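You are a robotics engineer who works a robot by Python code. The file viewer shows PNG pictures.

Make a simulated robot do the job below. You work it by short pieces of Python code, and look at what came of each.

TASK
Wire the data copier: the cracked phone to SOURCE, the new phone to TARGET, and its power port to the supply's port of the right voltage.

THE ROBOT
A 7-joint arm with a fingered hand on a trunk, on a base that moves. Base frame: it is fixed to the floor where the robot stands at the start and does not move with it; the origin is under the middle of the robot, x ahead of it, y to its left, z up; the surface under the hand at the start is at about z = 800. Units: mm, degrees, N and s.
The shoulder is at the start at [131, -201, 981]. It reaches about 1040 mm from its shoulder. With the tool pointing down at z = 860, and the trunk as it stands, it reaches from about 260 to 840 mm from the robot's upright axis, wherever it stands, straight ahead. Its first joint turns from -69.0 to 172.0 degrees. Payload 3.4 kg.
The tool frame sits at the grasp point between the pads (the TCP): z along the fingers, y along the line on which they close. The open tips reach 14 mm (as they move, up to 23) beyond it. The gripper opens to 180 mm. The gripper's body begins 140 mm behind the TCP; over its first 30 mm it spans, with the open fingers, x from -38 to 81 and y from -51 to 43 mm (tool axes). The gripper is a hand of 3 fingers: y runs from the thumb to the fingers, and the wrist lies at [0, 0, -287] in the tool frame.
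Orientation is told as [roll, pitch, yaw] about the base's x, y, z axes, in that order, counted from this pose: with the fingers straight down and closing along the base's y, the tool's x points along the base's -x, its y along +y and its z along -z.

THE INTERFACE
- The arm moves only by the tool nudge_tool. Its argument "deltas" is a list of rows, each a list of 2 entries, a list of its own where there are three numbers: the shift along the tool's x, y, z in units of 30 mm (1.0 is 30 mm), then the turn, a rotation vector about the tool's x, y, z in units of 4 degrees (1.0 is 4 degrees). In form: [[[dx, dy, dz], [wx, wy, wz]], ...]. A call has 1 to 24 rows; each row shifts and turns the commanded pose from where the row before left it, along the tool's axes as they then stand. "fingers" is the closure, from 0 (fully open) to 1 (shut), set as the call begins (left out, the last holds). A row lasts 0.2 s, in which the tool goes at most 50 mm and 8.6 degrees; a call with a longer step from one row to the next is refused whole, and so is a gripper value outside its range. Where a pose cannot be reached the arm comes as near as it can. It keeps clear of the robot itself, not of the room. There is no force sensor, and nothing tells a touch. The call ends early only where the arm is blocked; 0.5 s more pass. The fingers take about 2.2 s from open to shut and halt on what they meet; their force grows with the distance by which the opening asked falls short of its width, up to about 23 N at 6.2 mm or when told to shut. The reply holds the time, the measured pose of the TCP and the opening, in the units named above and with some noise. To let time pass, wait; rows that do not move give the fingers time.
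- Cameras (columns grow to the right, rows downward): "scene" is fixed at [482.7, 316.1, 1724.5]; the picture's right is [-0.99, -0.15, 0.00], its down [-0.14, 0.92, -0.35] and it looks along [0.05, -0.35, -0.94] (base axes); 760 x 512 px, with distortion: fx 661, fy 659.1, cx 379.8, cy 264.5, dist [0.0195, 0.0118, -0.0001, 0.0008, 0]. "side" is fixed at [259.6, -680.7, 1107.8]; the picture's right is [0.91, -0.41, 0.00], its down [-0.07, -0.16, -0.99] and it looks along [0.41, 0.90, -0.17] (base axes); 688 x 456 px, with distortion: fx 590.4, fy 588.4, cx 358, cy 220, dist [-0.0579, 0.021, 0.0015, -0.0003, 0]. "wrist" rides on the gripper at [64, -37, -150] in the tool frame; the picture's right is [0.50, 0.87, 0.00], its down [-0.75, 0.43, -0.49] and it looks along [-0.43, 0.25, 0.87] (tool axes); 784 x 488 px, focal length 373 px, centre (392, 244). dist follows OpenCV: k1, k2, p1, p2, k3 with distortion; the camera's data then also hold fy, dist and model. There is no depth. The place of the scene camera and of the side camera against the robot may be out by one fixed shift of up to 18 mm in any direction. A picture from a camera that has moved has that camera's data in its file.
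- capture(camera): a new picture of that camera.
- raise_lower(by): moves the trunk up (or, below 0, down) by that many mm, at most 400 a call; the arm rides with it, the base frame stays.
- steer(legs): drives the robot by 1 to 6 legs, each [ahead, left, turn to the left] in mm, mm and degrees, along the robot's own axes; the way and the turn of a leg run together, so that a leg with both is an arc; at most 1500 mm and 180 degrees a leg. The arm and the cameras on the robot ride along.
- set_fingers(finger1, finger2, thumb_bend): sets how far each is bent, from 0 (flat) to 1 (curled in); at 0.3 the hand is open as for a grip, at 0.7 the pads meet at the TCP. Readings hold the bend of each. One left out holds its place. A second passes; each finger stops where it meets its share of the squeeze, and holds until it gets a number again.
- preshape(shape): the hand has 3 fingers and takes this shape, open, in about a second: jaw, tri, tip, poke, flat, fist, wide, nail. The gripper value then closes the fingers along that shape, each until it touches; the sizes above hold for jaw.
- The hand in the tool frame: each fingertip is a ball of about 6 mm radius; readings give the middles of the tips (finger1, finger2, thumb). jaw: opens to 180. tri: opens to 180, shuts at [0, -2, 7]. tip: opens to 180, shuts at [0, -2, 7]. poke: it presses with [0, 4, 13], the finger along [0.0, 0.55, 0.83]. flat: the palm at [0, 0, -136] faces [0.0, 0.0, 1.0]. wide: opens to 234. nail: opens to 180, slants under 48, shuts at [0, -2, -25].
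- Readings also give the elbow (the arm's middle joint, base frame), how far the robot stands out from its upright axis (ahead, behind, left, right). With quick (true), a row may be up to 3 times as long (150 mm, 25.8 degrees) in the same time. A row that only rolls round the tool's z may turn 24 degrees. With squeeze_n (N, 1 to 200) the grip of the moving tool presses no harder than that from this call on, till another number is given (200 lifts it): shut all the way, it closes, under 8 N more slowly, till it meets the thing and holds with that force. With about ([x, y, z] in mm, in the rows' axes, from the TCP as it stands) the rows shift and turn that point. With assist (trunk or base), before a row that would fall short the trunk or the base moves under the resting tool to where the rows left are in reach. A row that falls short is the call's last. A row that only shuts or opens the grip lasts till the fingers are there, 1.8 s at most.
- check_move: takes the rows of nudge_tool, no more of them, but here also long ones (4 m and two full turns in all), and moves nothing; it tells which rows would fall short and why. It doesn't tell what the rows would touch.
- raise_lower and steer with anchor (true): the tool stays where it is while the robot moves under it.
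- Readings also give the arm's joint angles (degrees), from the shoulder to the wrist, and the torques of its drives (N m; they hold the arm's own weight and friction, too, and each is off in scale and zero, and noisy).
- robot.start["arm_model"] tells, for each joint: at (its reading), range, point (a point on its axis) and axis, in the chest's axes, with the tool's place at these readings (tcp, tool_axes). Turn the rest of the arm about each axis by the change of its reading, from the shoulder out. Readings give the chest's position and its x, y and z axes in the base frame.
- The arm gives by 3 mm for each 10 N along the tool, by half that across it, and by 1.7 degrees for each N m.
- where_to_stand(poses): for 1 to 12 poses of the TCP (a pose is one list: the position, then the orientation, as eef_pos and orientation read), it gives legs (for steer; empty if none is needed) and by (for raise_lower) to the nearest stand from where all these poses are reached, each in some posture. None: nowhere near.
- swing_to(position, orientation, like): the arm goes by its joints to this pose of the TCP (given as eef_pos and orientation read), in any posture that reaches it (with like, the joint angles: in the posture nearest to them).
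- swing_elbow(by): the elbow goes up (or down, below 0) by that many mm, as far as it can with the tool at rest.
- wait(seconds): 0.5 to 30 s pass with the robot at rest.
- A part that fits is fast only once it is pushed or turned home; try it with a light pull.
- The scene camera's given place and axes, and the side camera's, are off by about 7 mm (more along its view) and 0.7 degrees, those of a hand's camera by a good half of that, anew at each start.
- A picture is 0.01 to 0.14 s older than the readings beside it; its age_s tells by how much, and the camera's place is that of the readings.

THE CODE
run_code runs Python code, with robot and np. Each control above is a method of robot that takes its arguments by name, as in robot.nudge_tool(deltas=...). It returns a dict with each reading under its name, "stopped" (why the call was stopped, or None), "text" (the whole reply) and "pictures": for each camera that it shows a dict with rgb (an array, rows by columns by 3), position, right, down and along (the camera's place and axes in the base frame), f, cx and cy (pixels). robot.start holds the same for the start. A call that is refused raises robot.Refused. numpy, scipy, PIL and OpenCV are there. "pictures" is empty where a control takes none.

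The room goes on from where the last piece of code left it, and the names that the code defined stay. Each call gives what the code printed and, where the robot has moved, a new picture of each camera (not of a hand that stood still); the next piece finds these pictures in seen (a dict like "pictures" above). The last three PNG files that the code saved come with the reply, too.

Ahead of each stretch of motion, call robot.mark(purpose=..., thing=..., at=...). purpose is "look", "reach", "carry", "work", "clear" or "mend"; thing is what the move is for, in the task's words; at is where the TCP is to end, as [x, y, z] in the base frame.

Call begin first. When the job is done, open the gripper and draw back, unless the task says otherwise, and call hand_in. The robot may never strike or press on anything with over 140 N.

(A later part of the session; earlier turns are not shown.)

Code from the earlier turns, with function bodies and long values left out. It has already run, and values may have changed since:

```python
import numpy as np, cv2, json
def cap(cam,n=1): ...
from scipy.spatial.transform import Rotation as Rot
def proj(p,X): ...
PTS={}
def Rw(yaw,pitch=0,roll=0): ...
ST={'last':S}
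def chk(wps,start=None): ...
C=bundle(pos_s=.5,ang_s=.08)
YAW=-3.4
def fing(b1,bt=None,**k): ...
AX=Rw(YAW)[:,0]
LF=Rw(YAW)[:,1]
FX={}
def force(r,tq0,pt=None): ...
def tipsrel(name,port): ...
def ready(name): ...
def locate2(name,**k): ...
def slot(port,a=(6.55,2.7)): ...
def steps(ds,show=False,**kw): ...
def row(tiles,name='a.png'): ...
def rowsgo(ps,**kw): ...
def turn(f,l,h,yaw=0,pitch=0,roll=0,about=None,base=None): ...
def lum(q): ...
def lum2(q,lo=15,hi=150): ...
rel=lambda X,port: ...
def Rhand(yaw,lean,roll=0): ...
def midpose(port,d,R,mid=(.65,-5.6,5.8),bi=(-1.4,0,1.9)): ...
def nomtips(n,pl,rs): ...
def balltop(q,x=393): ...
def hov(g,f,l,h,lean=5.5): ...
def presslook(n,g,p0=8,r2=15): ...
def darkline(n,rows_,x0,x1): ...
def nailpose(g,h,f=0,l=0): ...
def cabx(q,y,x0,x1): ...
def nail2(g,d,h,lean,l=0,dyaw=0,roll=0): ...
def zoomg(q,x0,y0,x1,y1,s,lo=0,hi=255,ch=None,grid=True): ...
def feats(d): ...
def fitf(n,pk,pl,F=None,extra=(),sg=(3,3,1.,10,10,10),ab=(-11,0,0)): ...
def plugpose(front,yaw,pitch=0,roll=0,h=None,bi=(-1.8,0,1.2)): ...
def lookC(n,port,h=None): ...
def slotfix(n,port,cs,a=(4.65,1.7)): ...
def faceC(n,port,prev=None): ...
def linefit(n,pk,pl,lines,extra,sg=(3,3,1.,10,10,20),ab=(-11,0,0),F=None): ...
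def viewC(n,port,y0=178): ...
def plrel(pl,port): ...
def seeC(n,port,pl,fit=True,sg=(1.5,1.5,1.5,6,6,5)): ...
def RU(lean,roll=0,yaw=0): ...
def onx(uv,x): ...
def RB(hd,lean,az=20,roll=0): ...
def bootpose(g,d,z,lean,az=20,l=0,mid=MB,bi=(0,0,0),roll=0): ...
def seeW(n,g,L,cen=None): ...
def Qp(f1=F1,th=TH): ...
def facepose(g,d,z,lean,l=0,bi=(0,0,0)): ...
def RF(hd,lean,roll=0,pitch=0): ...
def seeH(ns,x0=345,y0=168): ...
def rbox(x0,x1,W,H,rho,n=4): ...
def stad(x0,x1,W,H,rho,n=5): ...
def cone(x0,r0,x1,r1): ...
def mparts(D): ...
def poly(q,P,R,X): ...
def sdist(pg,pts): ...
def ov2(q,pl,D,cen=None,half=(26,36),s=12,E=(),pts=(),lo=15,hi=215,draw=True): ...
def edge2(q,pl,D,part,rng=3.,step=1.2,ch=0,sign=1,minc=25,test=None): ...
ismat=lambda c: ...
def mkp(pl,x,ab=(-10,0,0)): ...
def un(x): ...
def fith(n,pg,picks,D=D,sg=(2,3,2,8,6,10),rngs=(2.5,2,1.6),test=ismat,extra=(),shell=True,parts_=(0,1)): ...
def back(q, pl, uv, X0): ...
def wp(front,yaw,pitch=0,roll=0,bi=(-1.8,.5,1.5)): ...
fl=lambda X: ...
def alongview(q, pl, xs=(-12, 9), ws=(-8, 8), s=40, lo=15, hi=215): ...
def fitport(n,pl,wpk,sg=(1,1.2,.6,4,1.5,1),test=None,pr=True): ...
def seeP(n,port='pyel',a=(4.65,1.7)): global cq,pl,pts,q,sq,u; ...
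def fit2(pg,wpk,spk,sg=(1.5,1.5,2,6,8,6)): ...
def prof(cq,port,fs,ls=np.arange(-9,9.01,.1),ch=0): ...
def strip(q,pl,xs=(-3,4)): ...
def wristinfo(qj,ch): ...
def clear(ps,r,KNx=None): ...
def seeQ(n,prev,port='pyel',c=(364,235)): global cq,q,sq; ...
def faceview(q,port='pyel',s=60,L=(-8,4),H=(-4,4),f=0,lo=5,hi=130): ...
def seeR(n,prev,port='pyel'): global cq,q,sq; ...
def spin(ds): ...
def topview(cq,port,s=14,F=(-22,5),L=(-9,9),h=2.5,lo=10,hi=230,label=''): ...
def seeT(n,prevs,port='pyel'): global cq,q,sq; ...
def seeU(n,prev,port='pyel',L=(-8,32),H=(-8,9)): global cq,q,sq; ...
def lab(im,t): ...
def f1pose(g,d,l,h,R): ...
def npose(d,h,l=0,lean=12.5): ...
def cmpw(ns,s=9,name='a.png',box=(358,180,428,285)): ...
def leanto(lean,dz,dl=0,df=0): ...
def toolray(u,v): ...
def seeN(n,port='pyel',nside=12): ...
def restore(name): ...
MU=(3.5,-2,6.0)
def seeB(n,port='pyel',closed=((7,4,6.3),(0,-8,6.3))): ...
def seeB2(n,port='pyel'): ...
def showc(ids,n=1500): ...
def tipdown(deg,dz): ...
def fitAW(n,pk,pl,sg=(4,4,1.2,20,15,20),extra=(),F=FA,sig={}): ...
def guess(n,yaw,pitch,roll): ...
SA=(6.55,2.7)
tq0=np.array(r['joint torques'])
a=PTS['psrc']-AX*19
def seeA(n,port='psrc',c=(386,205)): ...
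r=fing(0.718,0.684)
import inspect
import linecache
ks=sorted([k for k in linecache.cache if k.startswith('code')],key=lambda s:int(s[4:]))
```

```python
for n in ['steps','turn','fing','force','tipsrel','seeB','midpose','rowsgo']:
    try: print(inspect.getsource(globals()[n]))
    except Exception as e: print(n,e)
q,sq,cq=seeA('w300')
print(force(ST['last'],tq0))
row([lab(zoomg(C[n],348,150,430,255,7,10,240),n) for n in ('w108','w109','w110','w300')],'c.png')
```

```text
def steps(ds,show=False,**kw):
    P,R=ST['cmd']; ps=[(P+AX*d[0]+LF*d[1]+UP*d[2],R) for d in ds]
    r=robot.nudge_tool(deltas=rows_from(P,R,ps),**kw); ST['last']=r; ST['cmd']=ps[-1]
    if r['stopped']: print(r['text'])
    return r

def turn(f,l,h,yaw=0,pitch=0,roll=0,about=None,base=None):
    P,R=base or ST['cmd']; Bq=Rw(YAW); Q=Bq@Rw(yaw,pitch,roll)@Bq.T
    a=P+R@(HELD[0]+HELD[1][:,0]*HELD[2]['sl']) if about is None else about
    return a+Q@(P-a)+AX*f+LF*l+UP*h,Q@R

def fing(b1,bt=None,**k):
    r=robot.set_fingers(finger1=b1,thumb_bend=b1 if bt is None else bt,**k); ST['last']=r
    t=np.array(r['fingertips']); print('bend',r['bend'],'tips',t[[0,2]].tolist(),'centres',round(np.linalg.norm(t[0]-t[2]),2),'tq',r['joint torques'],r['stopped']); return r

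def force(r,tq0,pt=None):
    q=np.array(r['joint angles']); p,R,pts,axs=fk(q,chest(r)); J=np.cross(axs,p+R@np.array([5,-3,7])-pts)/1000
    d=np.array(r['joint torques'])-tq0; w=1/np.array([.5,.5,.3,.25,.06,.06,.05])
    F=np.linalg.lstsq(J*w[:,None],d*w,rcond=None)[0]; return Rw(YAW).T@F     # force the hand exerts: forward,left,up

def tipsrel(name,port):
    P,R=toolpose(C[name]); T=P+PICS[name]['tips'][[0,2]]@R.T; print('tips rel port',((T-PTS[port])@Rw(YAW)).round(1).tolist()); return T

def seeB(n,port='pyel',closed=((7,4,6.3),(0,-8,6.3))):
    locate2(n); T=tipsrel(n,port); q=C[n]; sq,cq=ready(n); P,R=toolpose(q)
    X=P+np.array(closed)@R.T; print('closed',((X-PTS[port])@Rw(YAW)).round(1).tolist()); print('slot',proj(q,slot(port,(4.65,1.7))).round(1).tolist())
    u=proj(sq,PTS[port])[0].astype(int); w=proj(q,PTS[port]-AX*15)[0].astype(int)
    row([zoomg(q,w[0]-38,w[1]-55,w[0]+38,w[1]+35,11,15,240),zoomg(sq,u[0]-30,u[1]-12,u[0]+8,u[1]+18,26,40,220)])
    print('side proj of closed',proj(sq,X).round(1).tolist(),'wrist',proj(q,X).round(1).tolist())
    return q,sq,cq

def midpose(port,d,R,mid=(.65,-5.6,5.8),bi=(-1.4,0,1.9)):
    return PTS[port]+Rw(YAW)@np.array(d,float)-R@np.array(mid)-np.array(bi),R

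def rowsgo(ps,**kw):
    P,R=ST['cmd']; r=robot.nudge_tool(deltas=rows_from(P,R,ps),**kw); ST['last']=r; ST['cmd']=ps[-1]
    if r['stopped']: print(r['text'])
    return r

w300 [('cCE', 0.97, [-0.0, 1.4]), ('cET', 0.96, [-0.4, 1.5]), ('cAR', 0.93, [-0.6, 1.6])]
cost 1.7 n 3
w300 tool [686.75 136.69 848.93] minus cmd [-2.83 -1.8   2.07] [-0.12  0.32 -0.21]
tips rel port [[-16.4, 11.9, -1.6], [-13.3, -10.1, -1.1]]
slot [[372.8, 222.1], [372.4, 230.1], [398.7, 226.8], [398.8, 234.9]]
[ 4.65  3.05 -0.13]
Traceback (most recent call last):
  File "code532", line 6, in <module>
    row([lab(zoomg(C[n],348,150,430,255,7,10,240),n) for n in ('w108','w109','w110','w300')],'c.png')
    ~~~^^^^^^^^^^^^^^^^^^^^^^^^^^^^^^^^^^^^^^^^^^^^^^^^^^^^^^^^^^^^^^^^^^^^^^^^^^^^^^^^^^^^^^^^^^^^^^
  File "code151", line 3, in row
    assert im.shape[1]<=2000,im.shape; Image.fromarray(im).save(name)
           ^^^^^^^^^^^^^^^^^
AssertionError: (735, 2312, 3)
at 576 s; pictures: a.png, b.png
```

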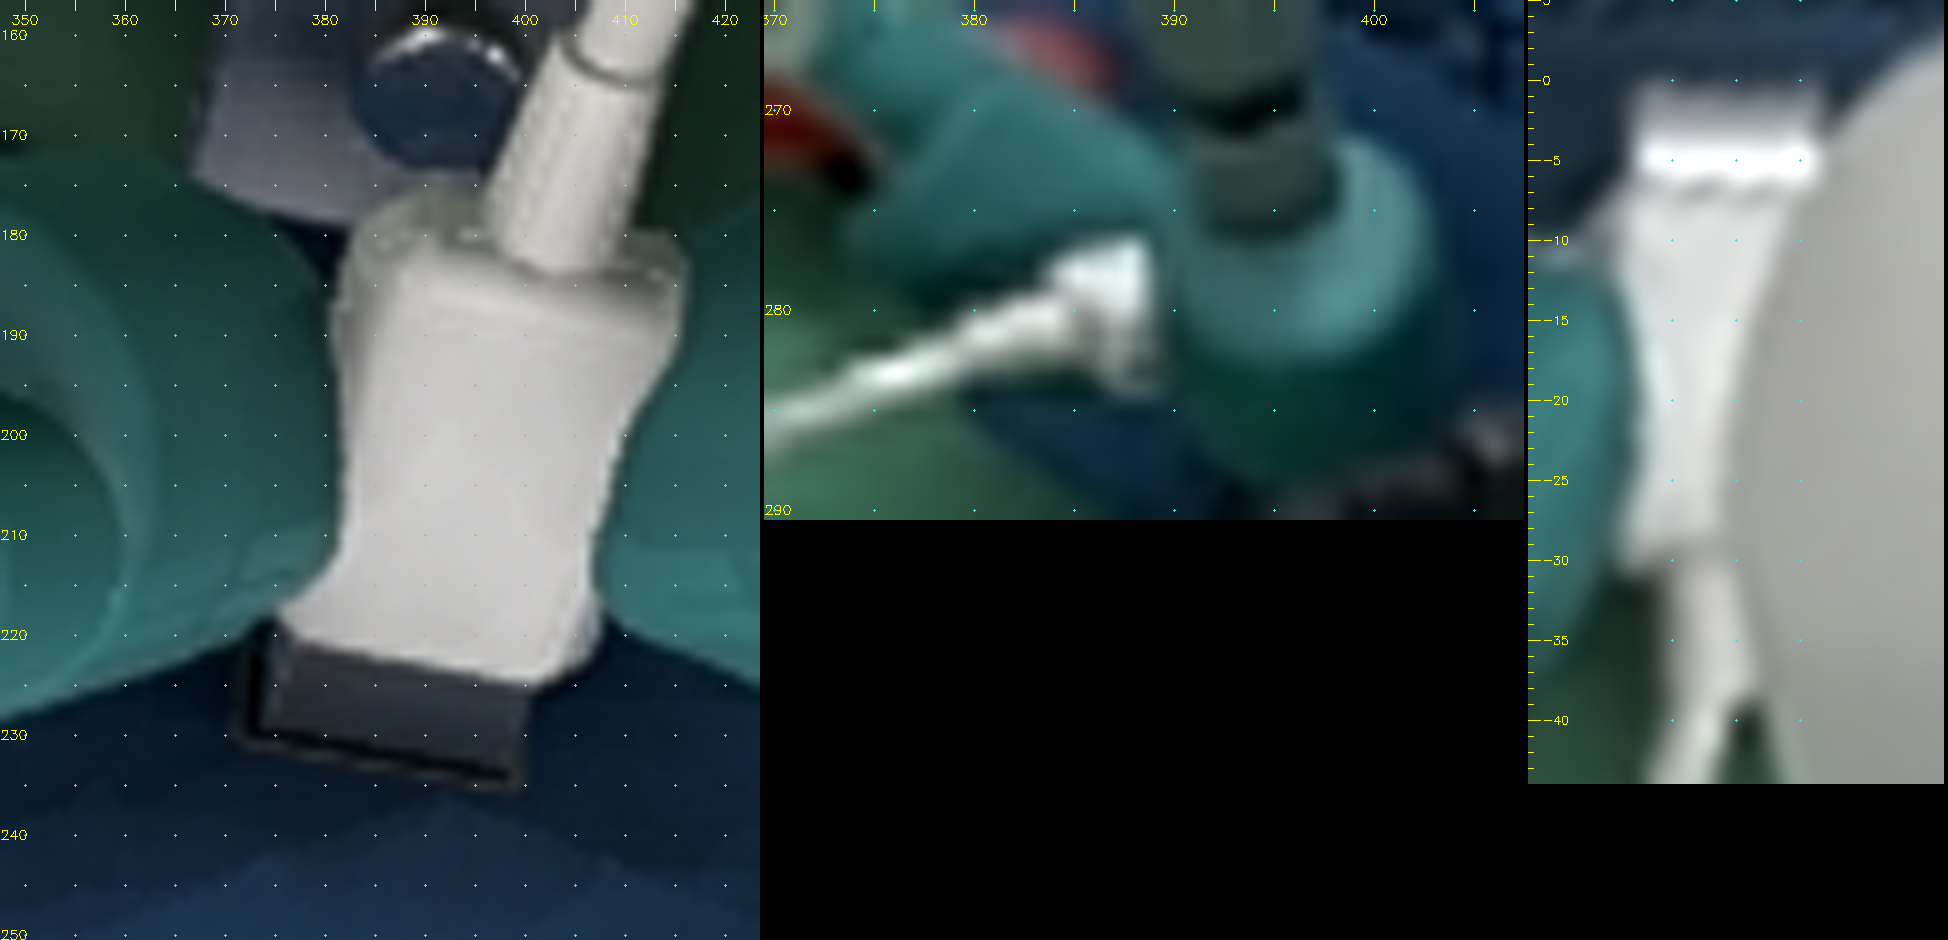

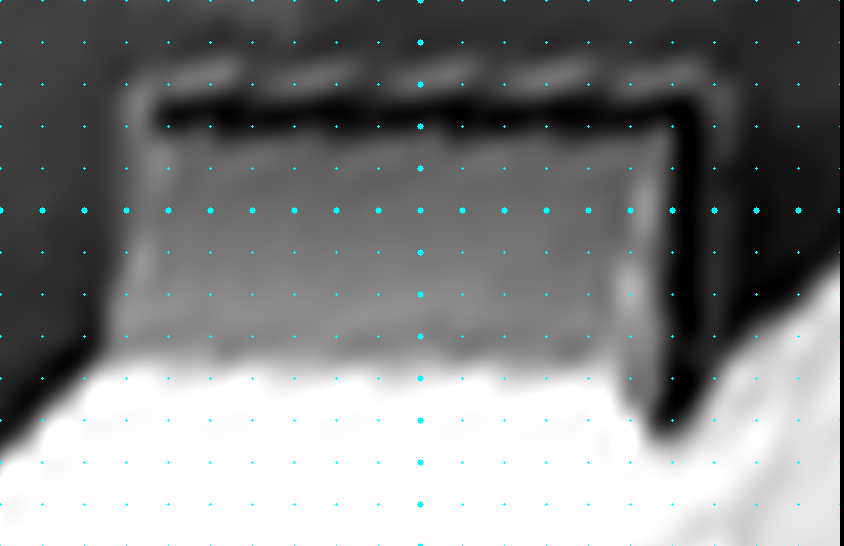

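```python
robot.mark(purpose='work',thing='big plug of the white cable into SOURCE',at=(ST['cmd'][0]+AX*1-LF*2).round(0).tolist())
r=steps([(0.2,-1.0,0.4),(0.6,-2.0,0.8),(1.2,-2.4,0.9)]); print(force(r,tq0),r['fingertips'])
q,sq,cq=seeA('w301')
row([lab(zoomg(C[n],352,155,426,250,6,10,240),n) for n in ('w108','w109','w110','w301')],'c.png')
```

```text
[5.23 2.17 1.36] [[10.0, 9.5, 9.9], [-119.1, 69.0, -14.8], [-0.1, -11.1, 8.1]]
w301 [('cCE', 0.96, [0.1, 1.2]), ('cET', 0.96, [-0.3, 1.3]), ('cAR', 0.93, [-0.4, 1.3])]
cost 1.3 n 3
w301 tool [687.28 135.56 849.31] minus cmd [-3.35 -0.47  1.55] [-0.01  0.33 -0.08]
tips rel port [[-16.6, 11.4, -1.9], [-12.7, -11.2, -0.7]]
slot [[375.2, 221.1], [374.8, 229.1], [401.0, 225.8], [401.2, 233.9]]
at 577 s; pictures: scene, wrist, side, a.png, b.png, c.png
```

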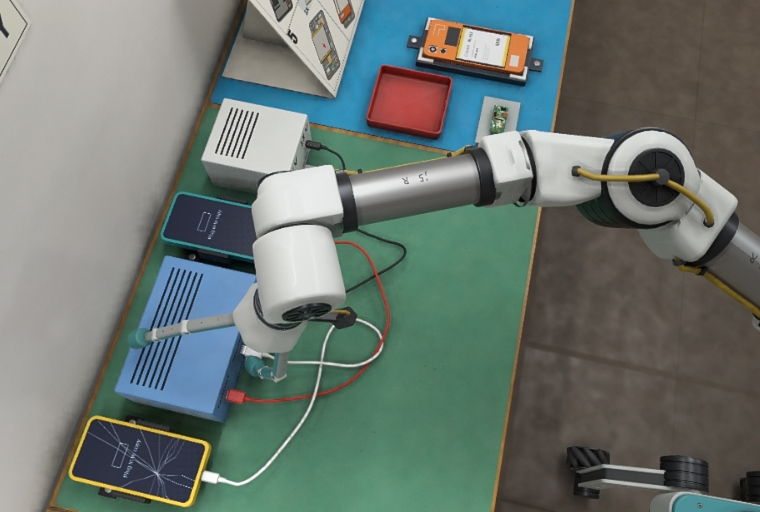

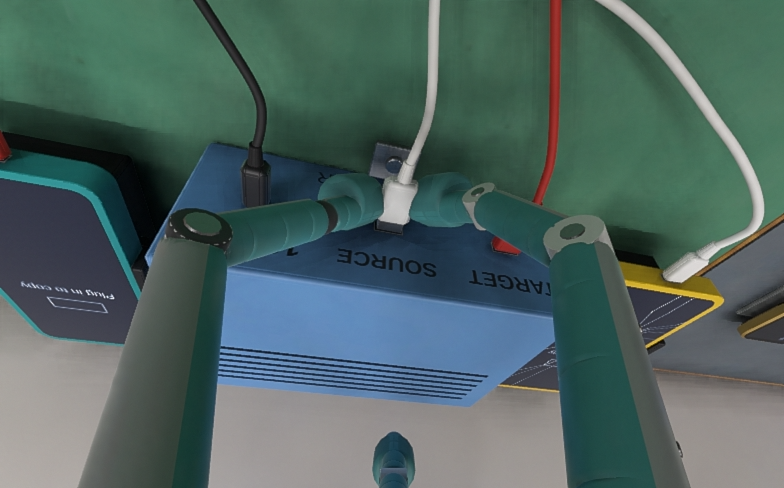

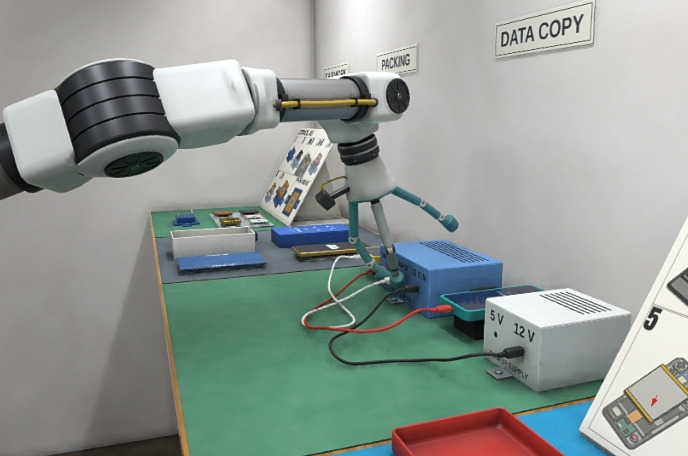

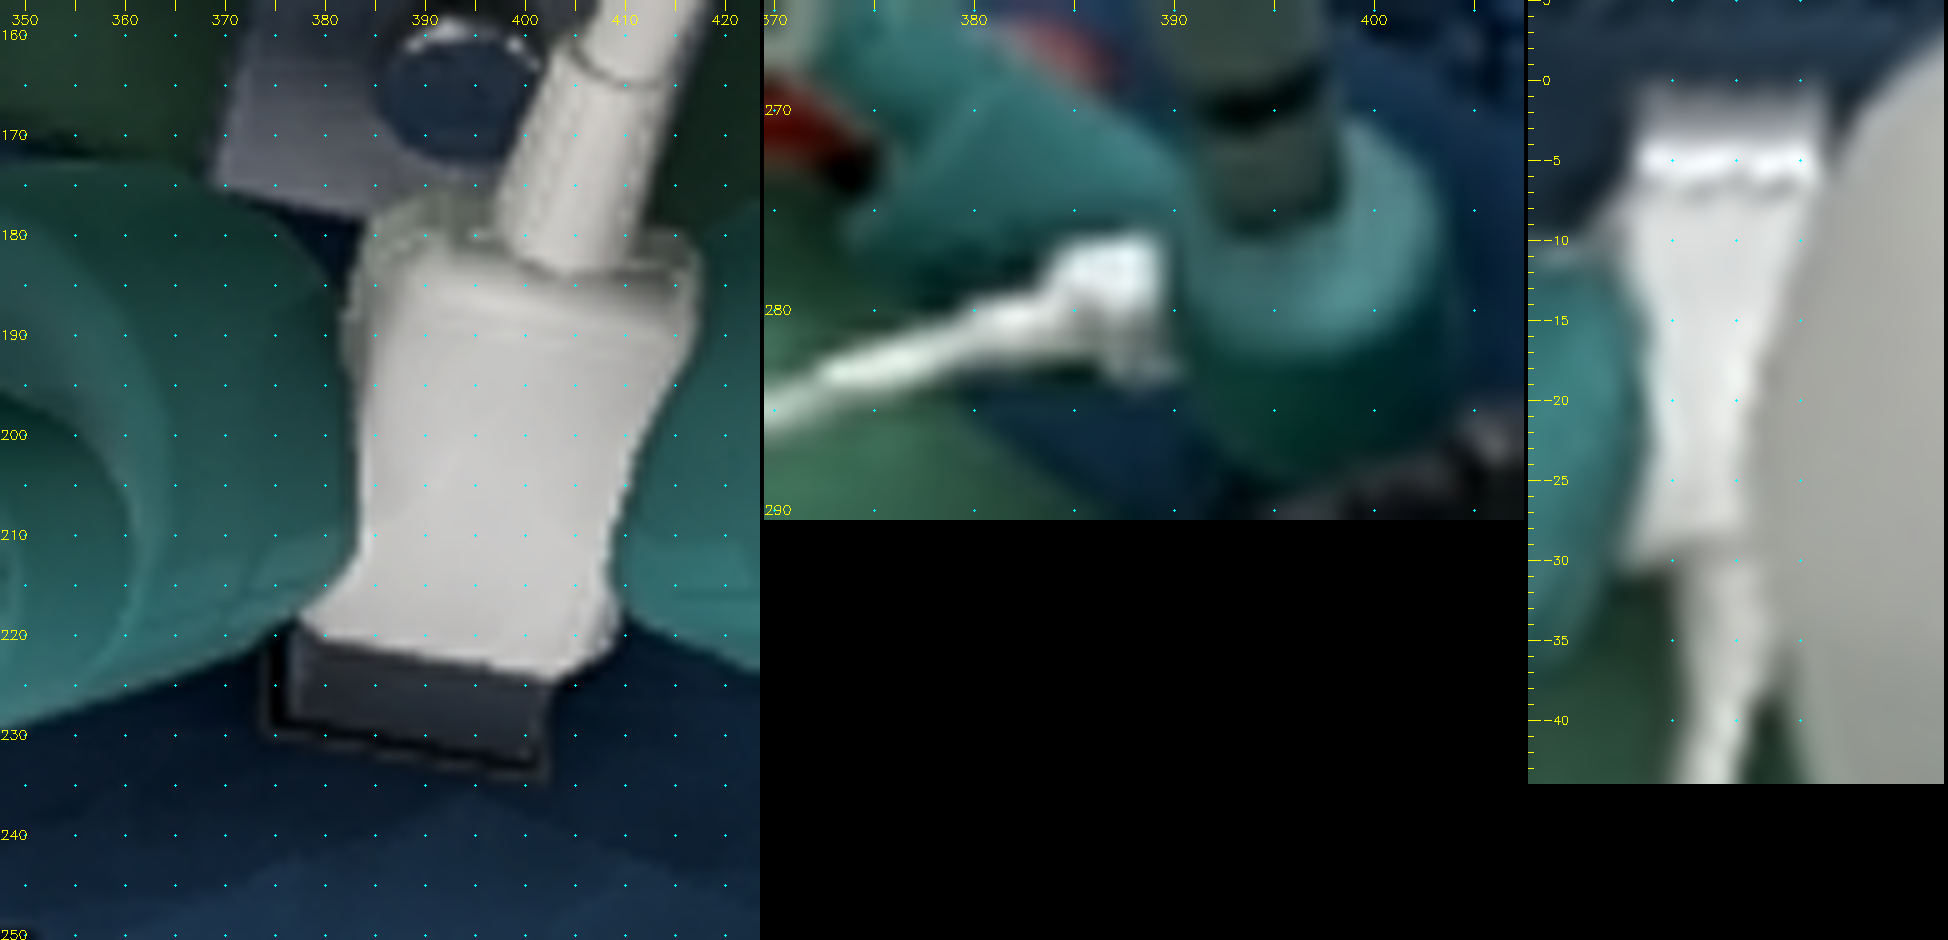

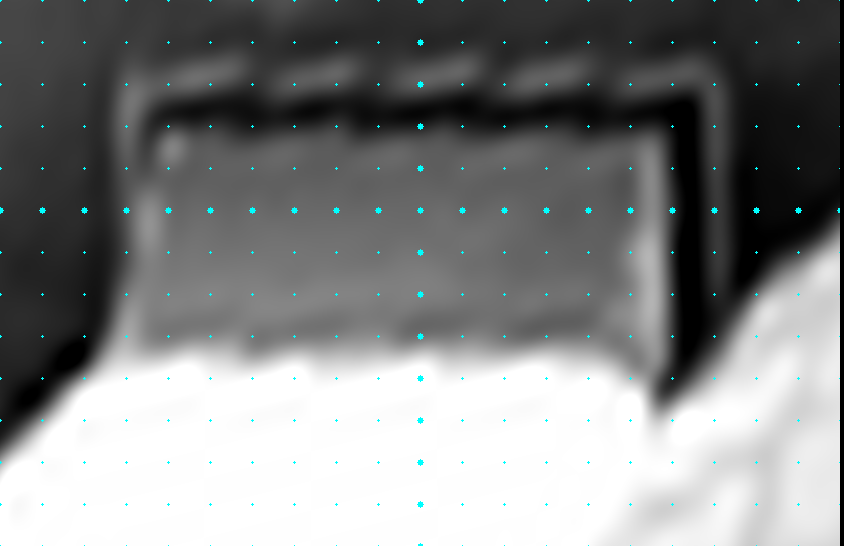

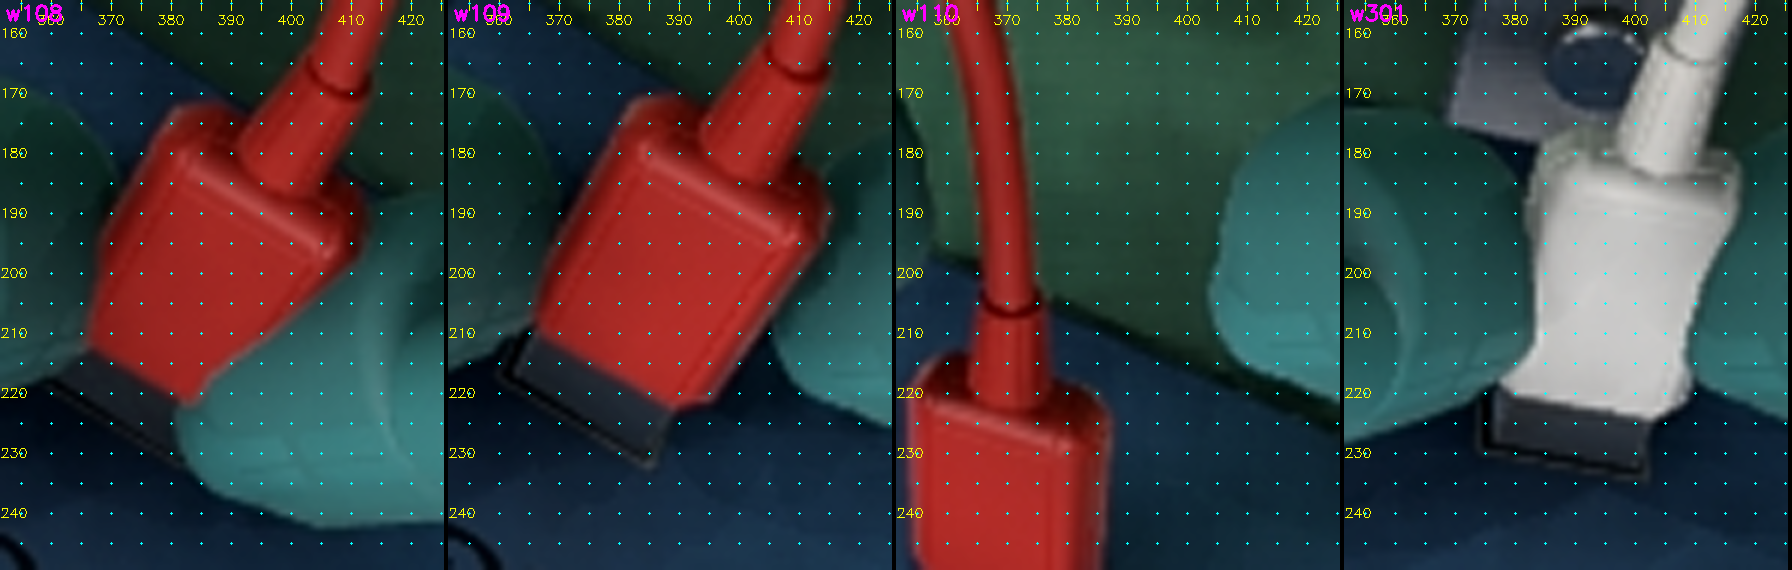

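```python
r=steps([(0.3,-0.8,-0.1),(0.8,-1.5,-0.3),(1.4,-1.7,-0.5)]); print(force(r,tq0),r['fingertips'])
q,sq,cq=seeA('w302')
```

```text
[6.48 2.14 1.  ] [[11.5, 9.2, 8.1], [-119.1, 69.0, -14.8], [-0.1, -11.1, 8.1]]
w302 [('cCE', 0.95, [-1.1, 1.1]), ('cET', 0.96, [-1.3, 1.1]), ('cAR', 0.93, [-1.4, 1.2])]
cost 2.3 n 3
w302 tool [688.08 134.26 849.53] minus cmd [-3.85  0.02  2.27] [-0.    0.39  0.01]
tips rel port [[-17.8, 10.1, -0.5], [-11.8, -12.5, -0.5]]
slot [[378.1, 220.0], [377.8, 228.1], [403.9, 224.8], [404.1, 232.9]]
at 577 s; pictures: scene, wrist, side, a.png, b.png
```

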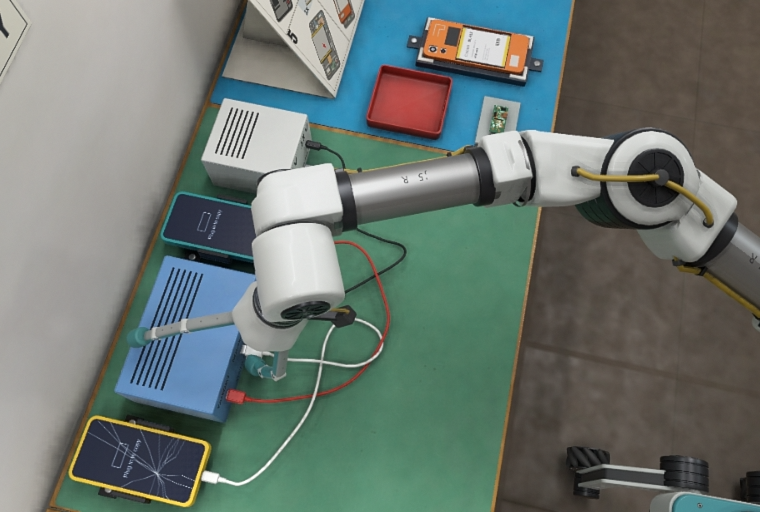

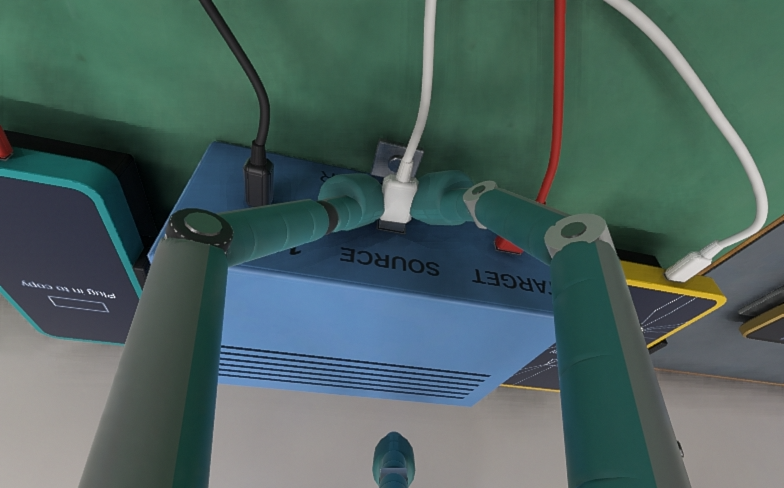

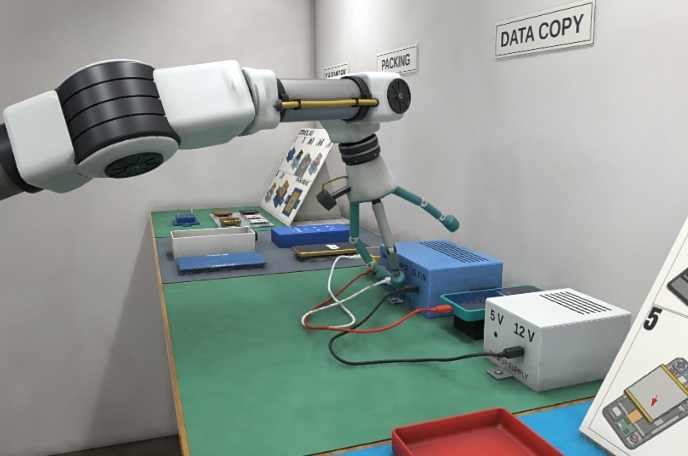

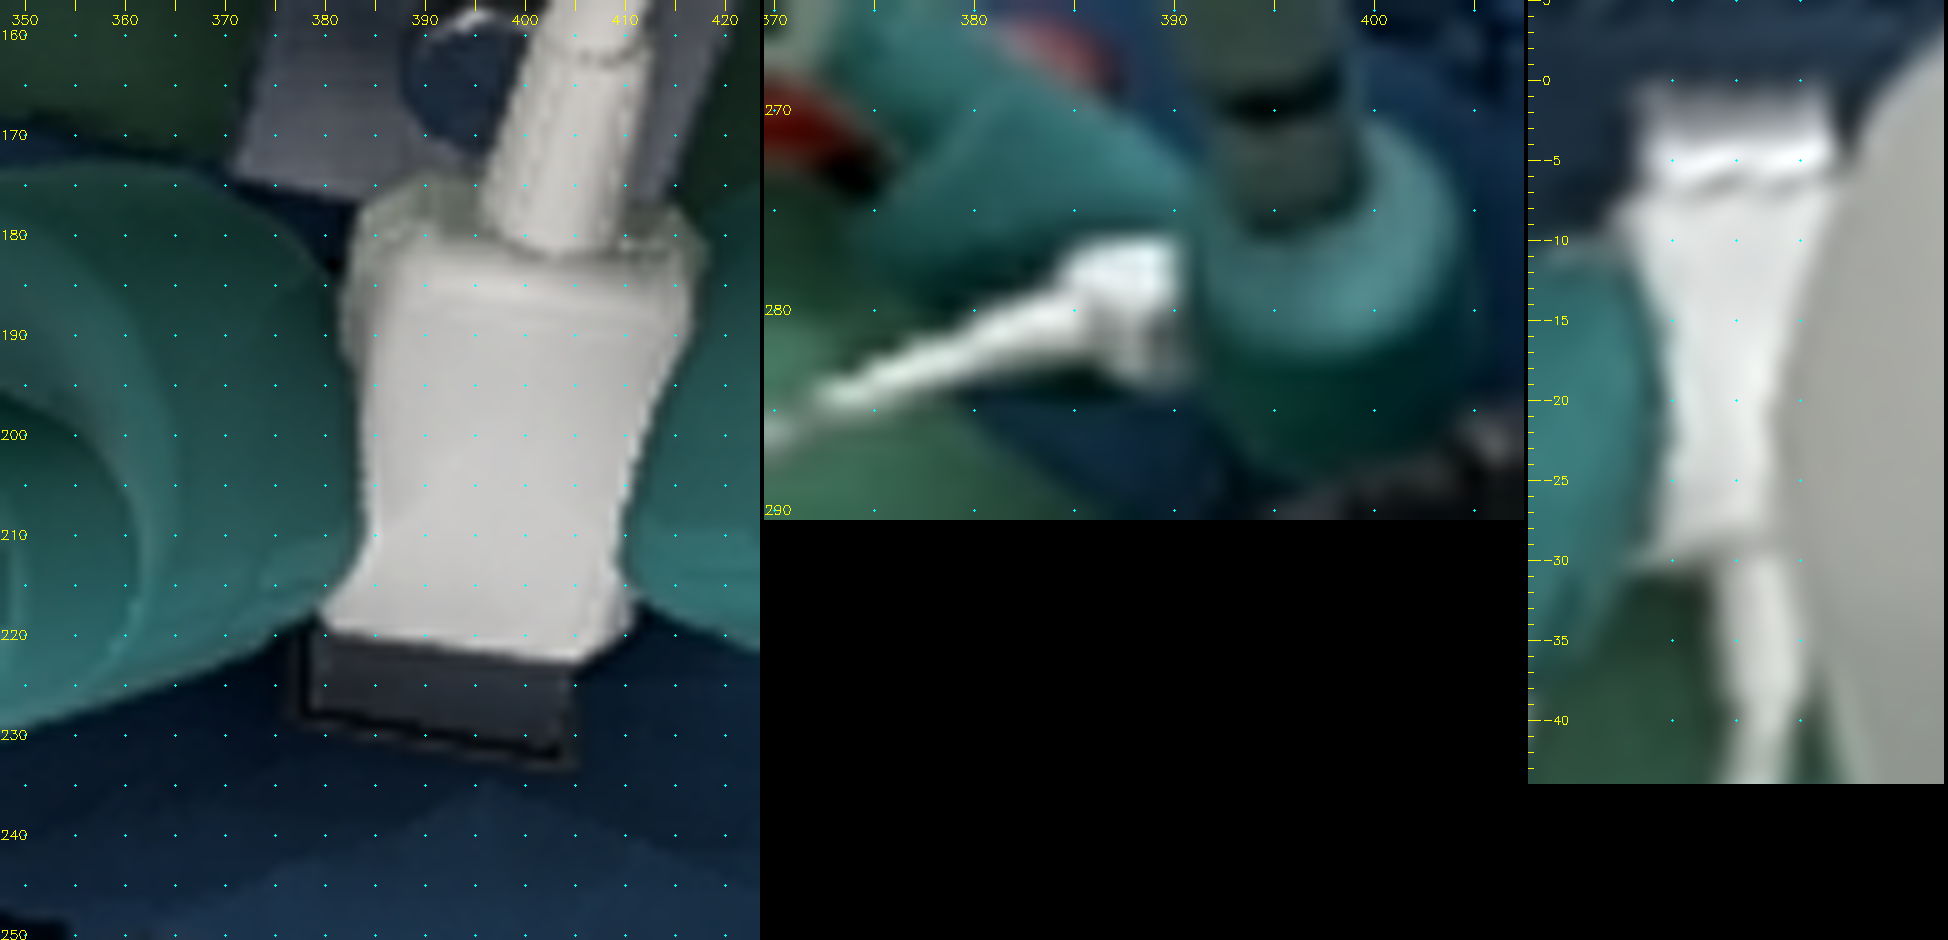

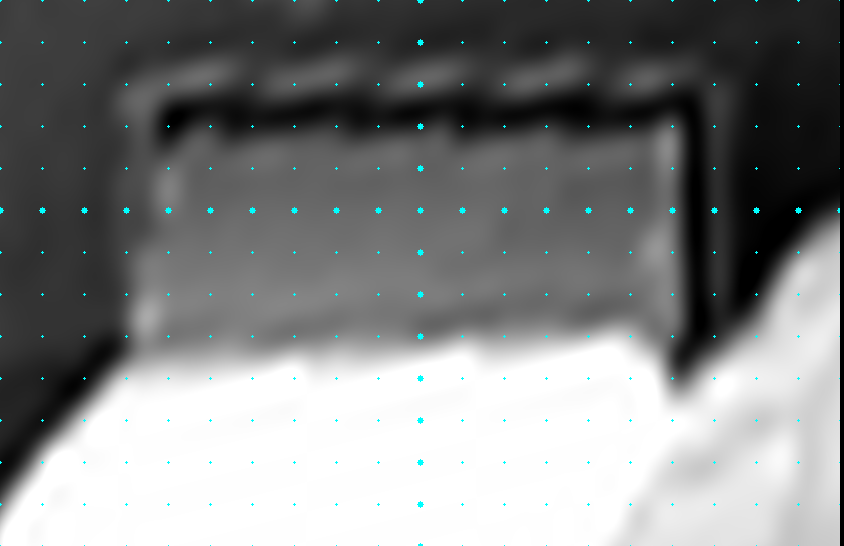

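```python
r=steps([(0.1,1.0,-0.1),(0.3,2.0,-0.2),(0.4,2.7,-0.2)]); print(force(r,tq0),r['fingertips'])
q,sq,cq=seeA('w303')
```

```text
[ 7.81  4.08 -0.65] [[11.2, 7.8, 9.3], [-119.1, 69.0, -14.8], [-0.1, -11.1, 8.1]]
w303 [('cCE', 0.95, [-0.4, 0.7]), ('cET', 0.96, [-0.5, 0.8]), ('cAR', 0.92, [-0.7, 0.9])]
cost 0.8 n 3
w303 tool [689.31 134.8  849.18] minus cmd [-3.18 -2.11  2.12] [-0.05  0.39 -0.06]
tips rel port [[-16.2, 9.4, -2.1], [-10.6, -11.9, -0.9]]
slot [[377.4, 218.6], [377.1, 226.7], [403.4, 223.5], [403.6, 231.5]]
at 578 s; pictures: scene, wrist, side, a.png, b.png
```

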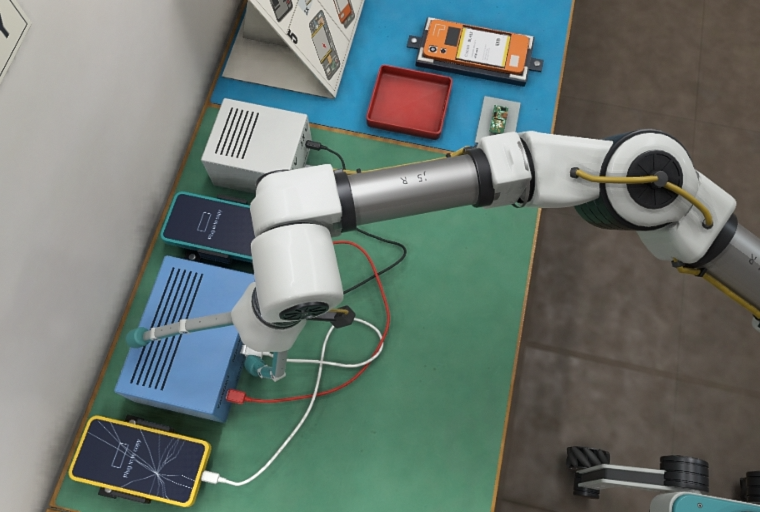

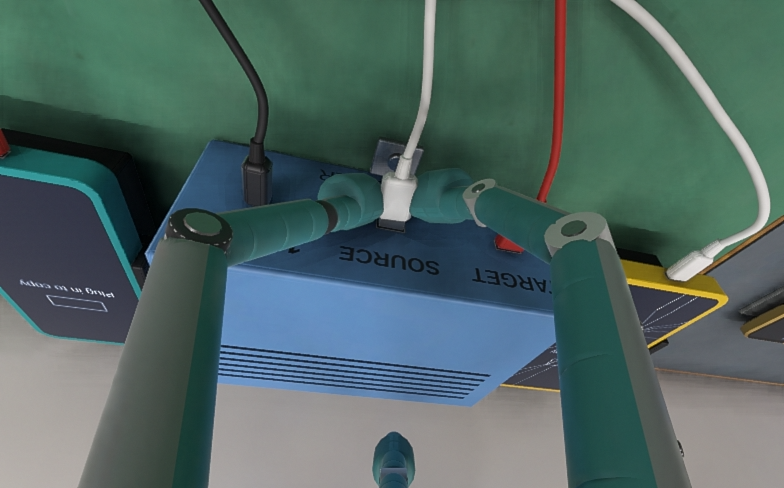

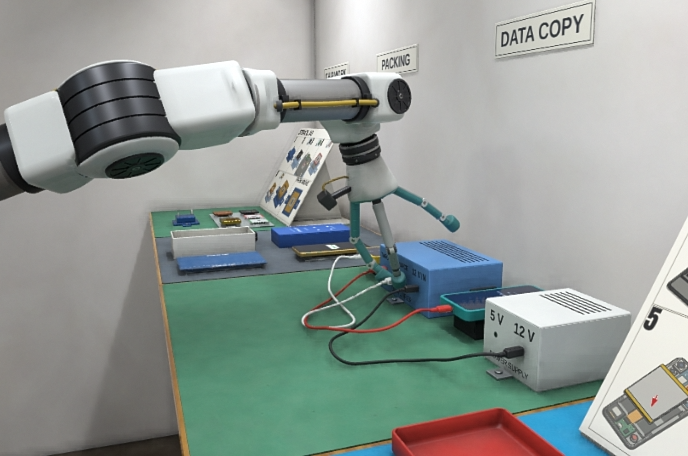

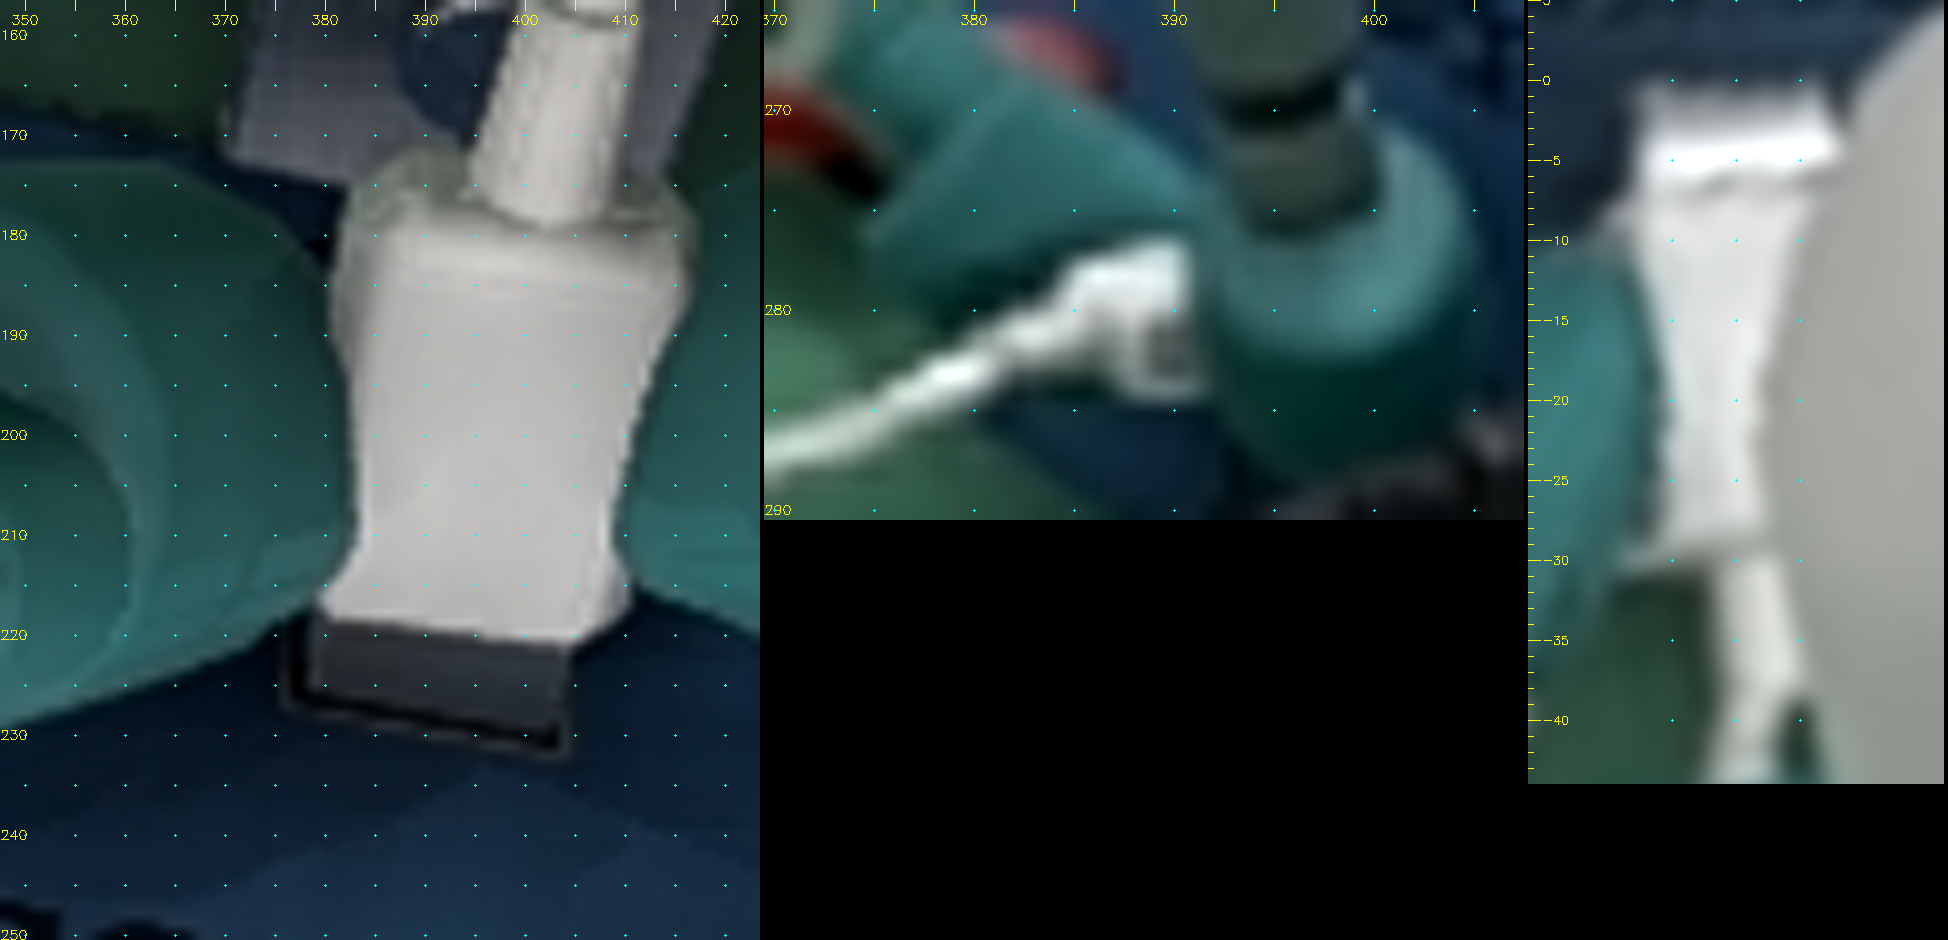

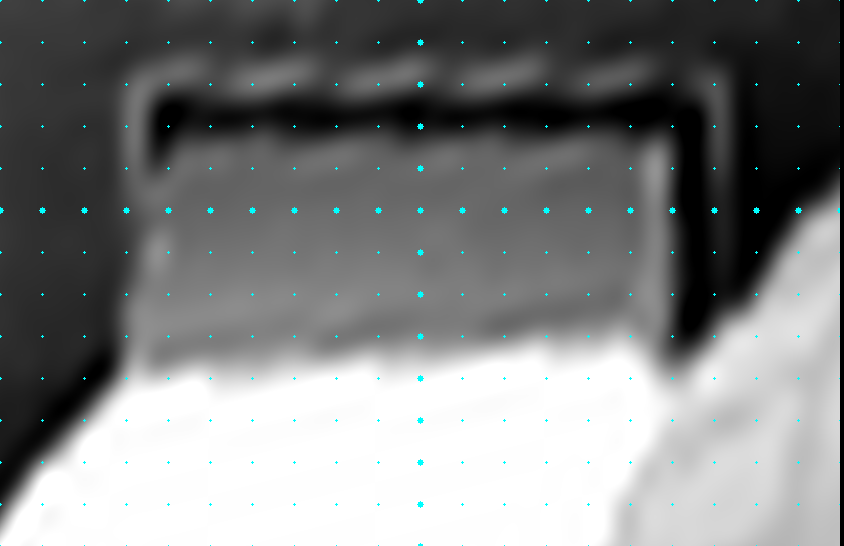

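```python
Rb=RU(23); pb=midpose('psrc',(-37.5,-1,0),Rb,mid=MU,bi=(-1.6,0,2.3))
P,R=ST['cmd']; print('turn',np.degrees(Rot.from_matrix(Rb@R.T).as_rotvec())@Rw(YAW),'move',(pb[0]-P)@Rw(YAW),MU)
c=chk([(P-AX*10,R),pb,(pb[0]+AX*20,pb[1])],ST['cmd']); print(clear([(P-AX*10,R),pb,(pb[0]+AX*20,pb[1])],ST['last']))
robot.mark(purpose='work',thing='big plug of the white cable into SOURCE (shift the grip back)',at=pb[0].round(0).tolist())
r=steps([(-1.0,-0.3,0.1),(-2.2,-0.6,0.3)]); print(force(r,tq0),r['fingertips'])
r=fing(0.662,0.64); print(force(r,tq0))
q,sq,cq=seeA('w304')
```

```text
turn [  0.5   -3.14 -15.  ] move [-26.83  -1.34  -1.66] (3.5, -2, 6.0)
every row is in reach
fingertips at the last pose, as now bent (base frame): [[685.0, 148.0, 837.0], [806.0, 129.0, 915.0], [683.0, 127.0, 838.0]]
[([140.0, 26.0, -116.0, 54.0, -68.0, 73.0, 133.0], [609.0, 62.0, 1131.0]), ([144.0, 26.0, -120.0, 64.0, -73.0, 70.0, 156.0], [582.0, 92.0, 1134.0]), ([142.0, 24.0, -120.0, 58.0, -72.0, 70.0, 153.0], [598.0, 89.0, 1132.0])]
[ 3.78  4.   -0.59] [[10.5, 9.5, 9.0], [-119.1, 69.0, -14.8], [-0.1, -11.1, 8.1]]
bend [0.65, 0.0, 0.64] tips [[13.8, 8.3, 7.1], [-0.1, -21.8, 7.6]] centres 33.16 tq [27.7, -1.54, 7.35, -4.66, 0.51, -0.19, -0.05] None
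[ 0.07 -0.27  0.16]
w304 [('cCE', 0.97, [-0.7, 0.7]), ('cET', 0.97, [-1.0, 0.8]), ('cAR', 0.93, [-1.2, 0.9])]
cost 1.4 n 3
w304 tool [689.72 137.45 848.38] minus cmd [-0.54  1.01  1.01] [0.14 0.15 0.03]
tips rel port [[-18.9, 13.1, -1.5], [-13.0, -19.5, -3.1]]
slot [[372.0, 218.3], [371.6, 226.5], [398.3, 223.2], [398.4, 231.3]]
at 580 s; pictures: scene, wrist, side, a.png, b.png
```

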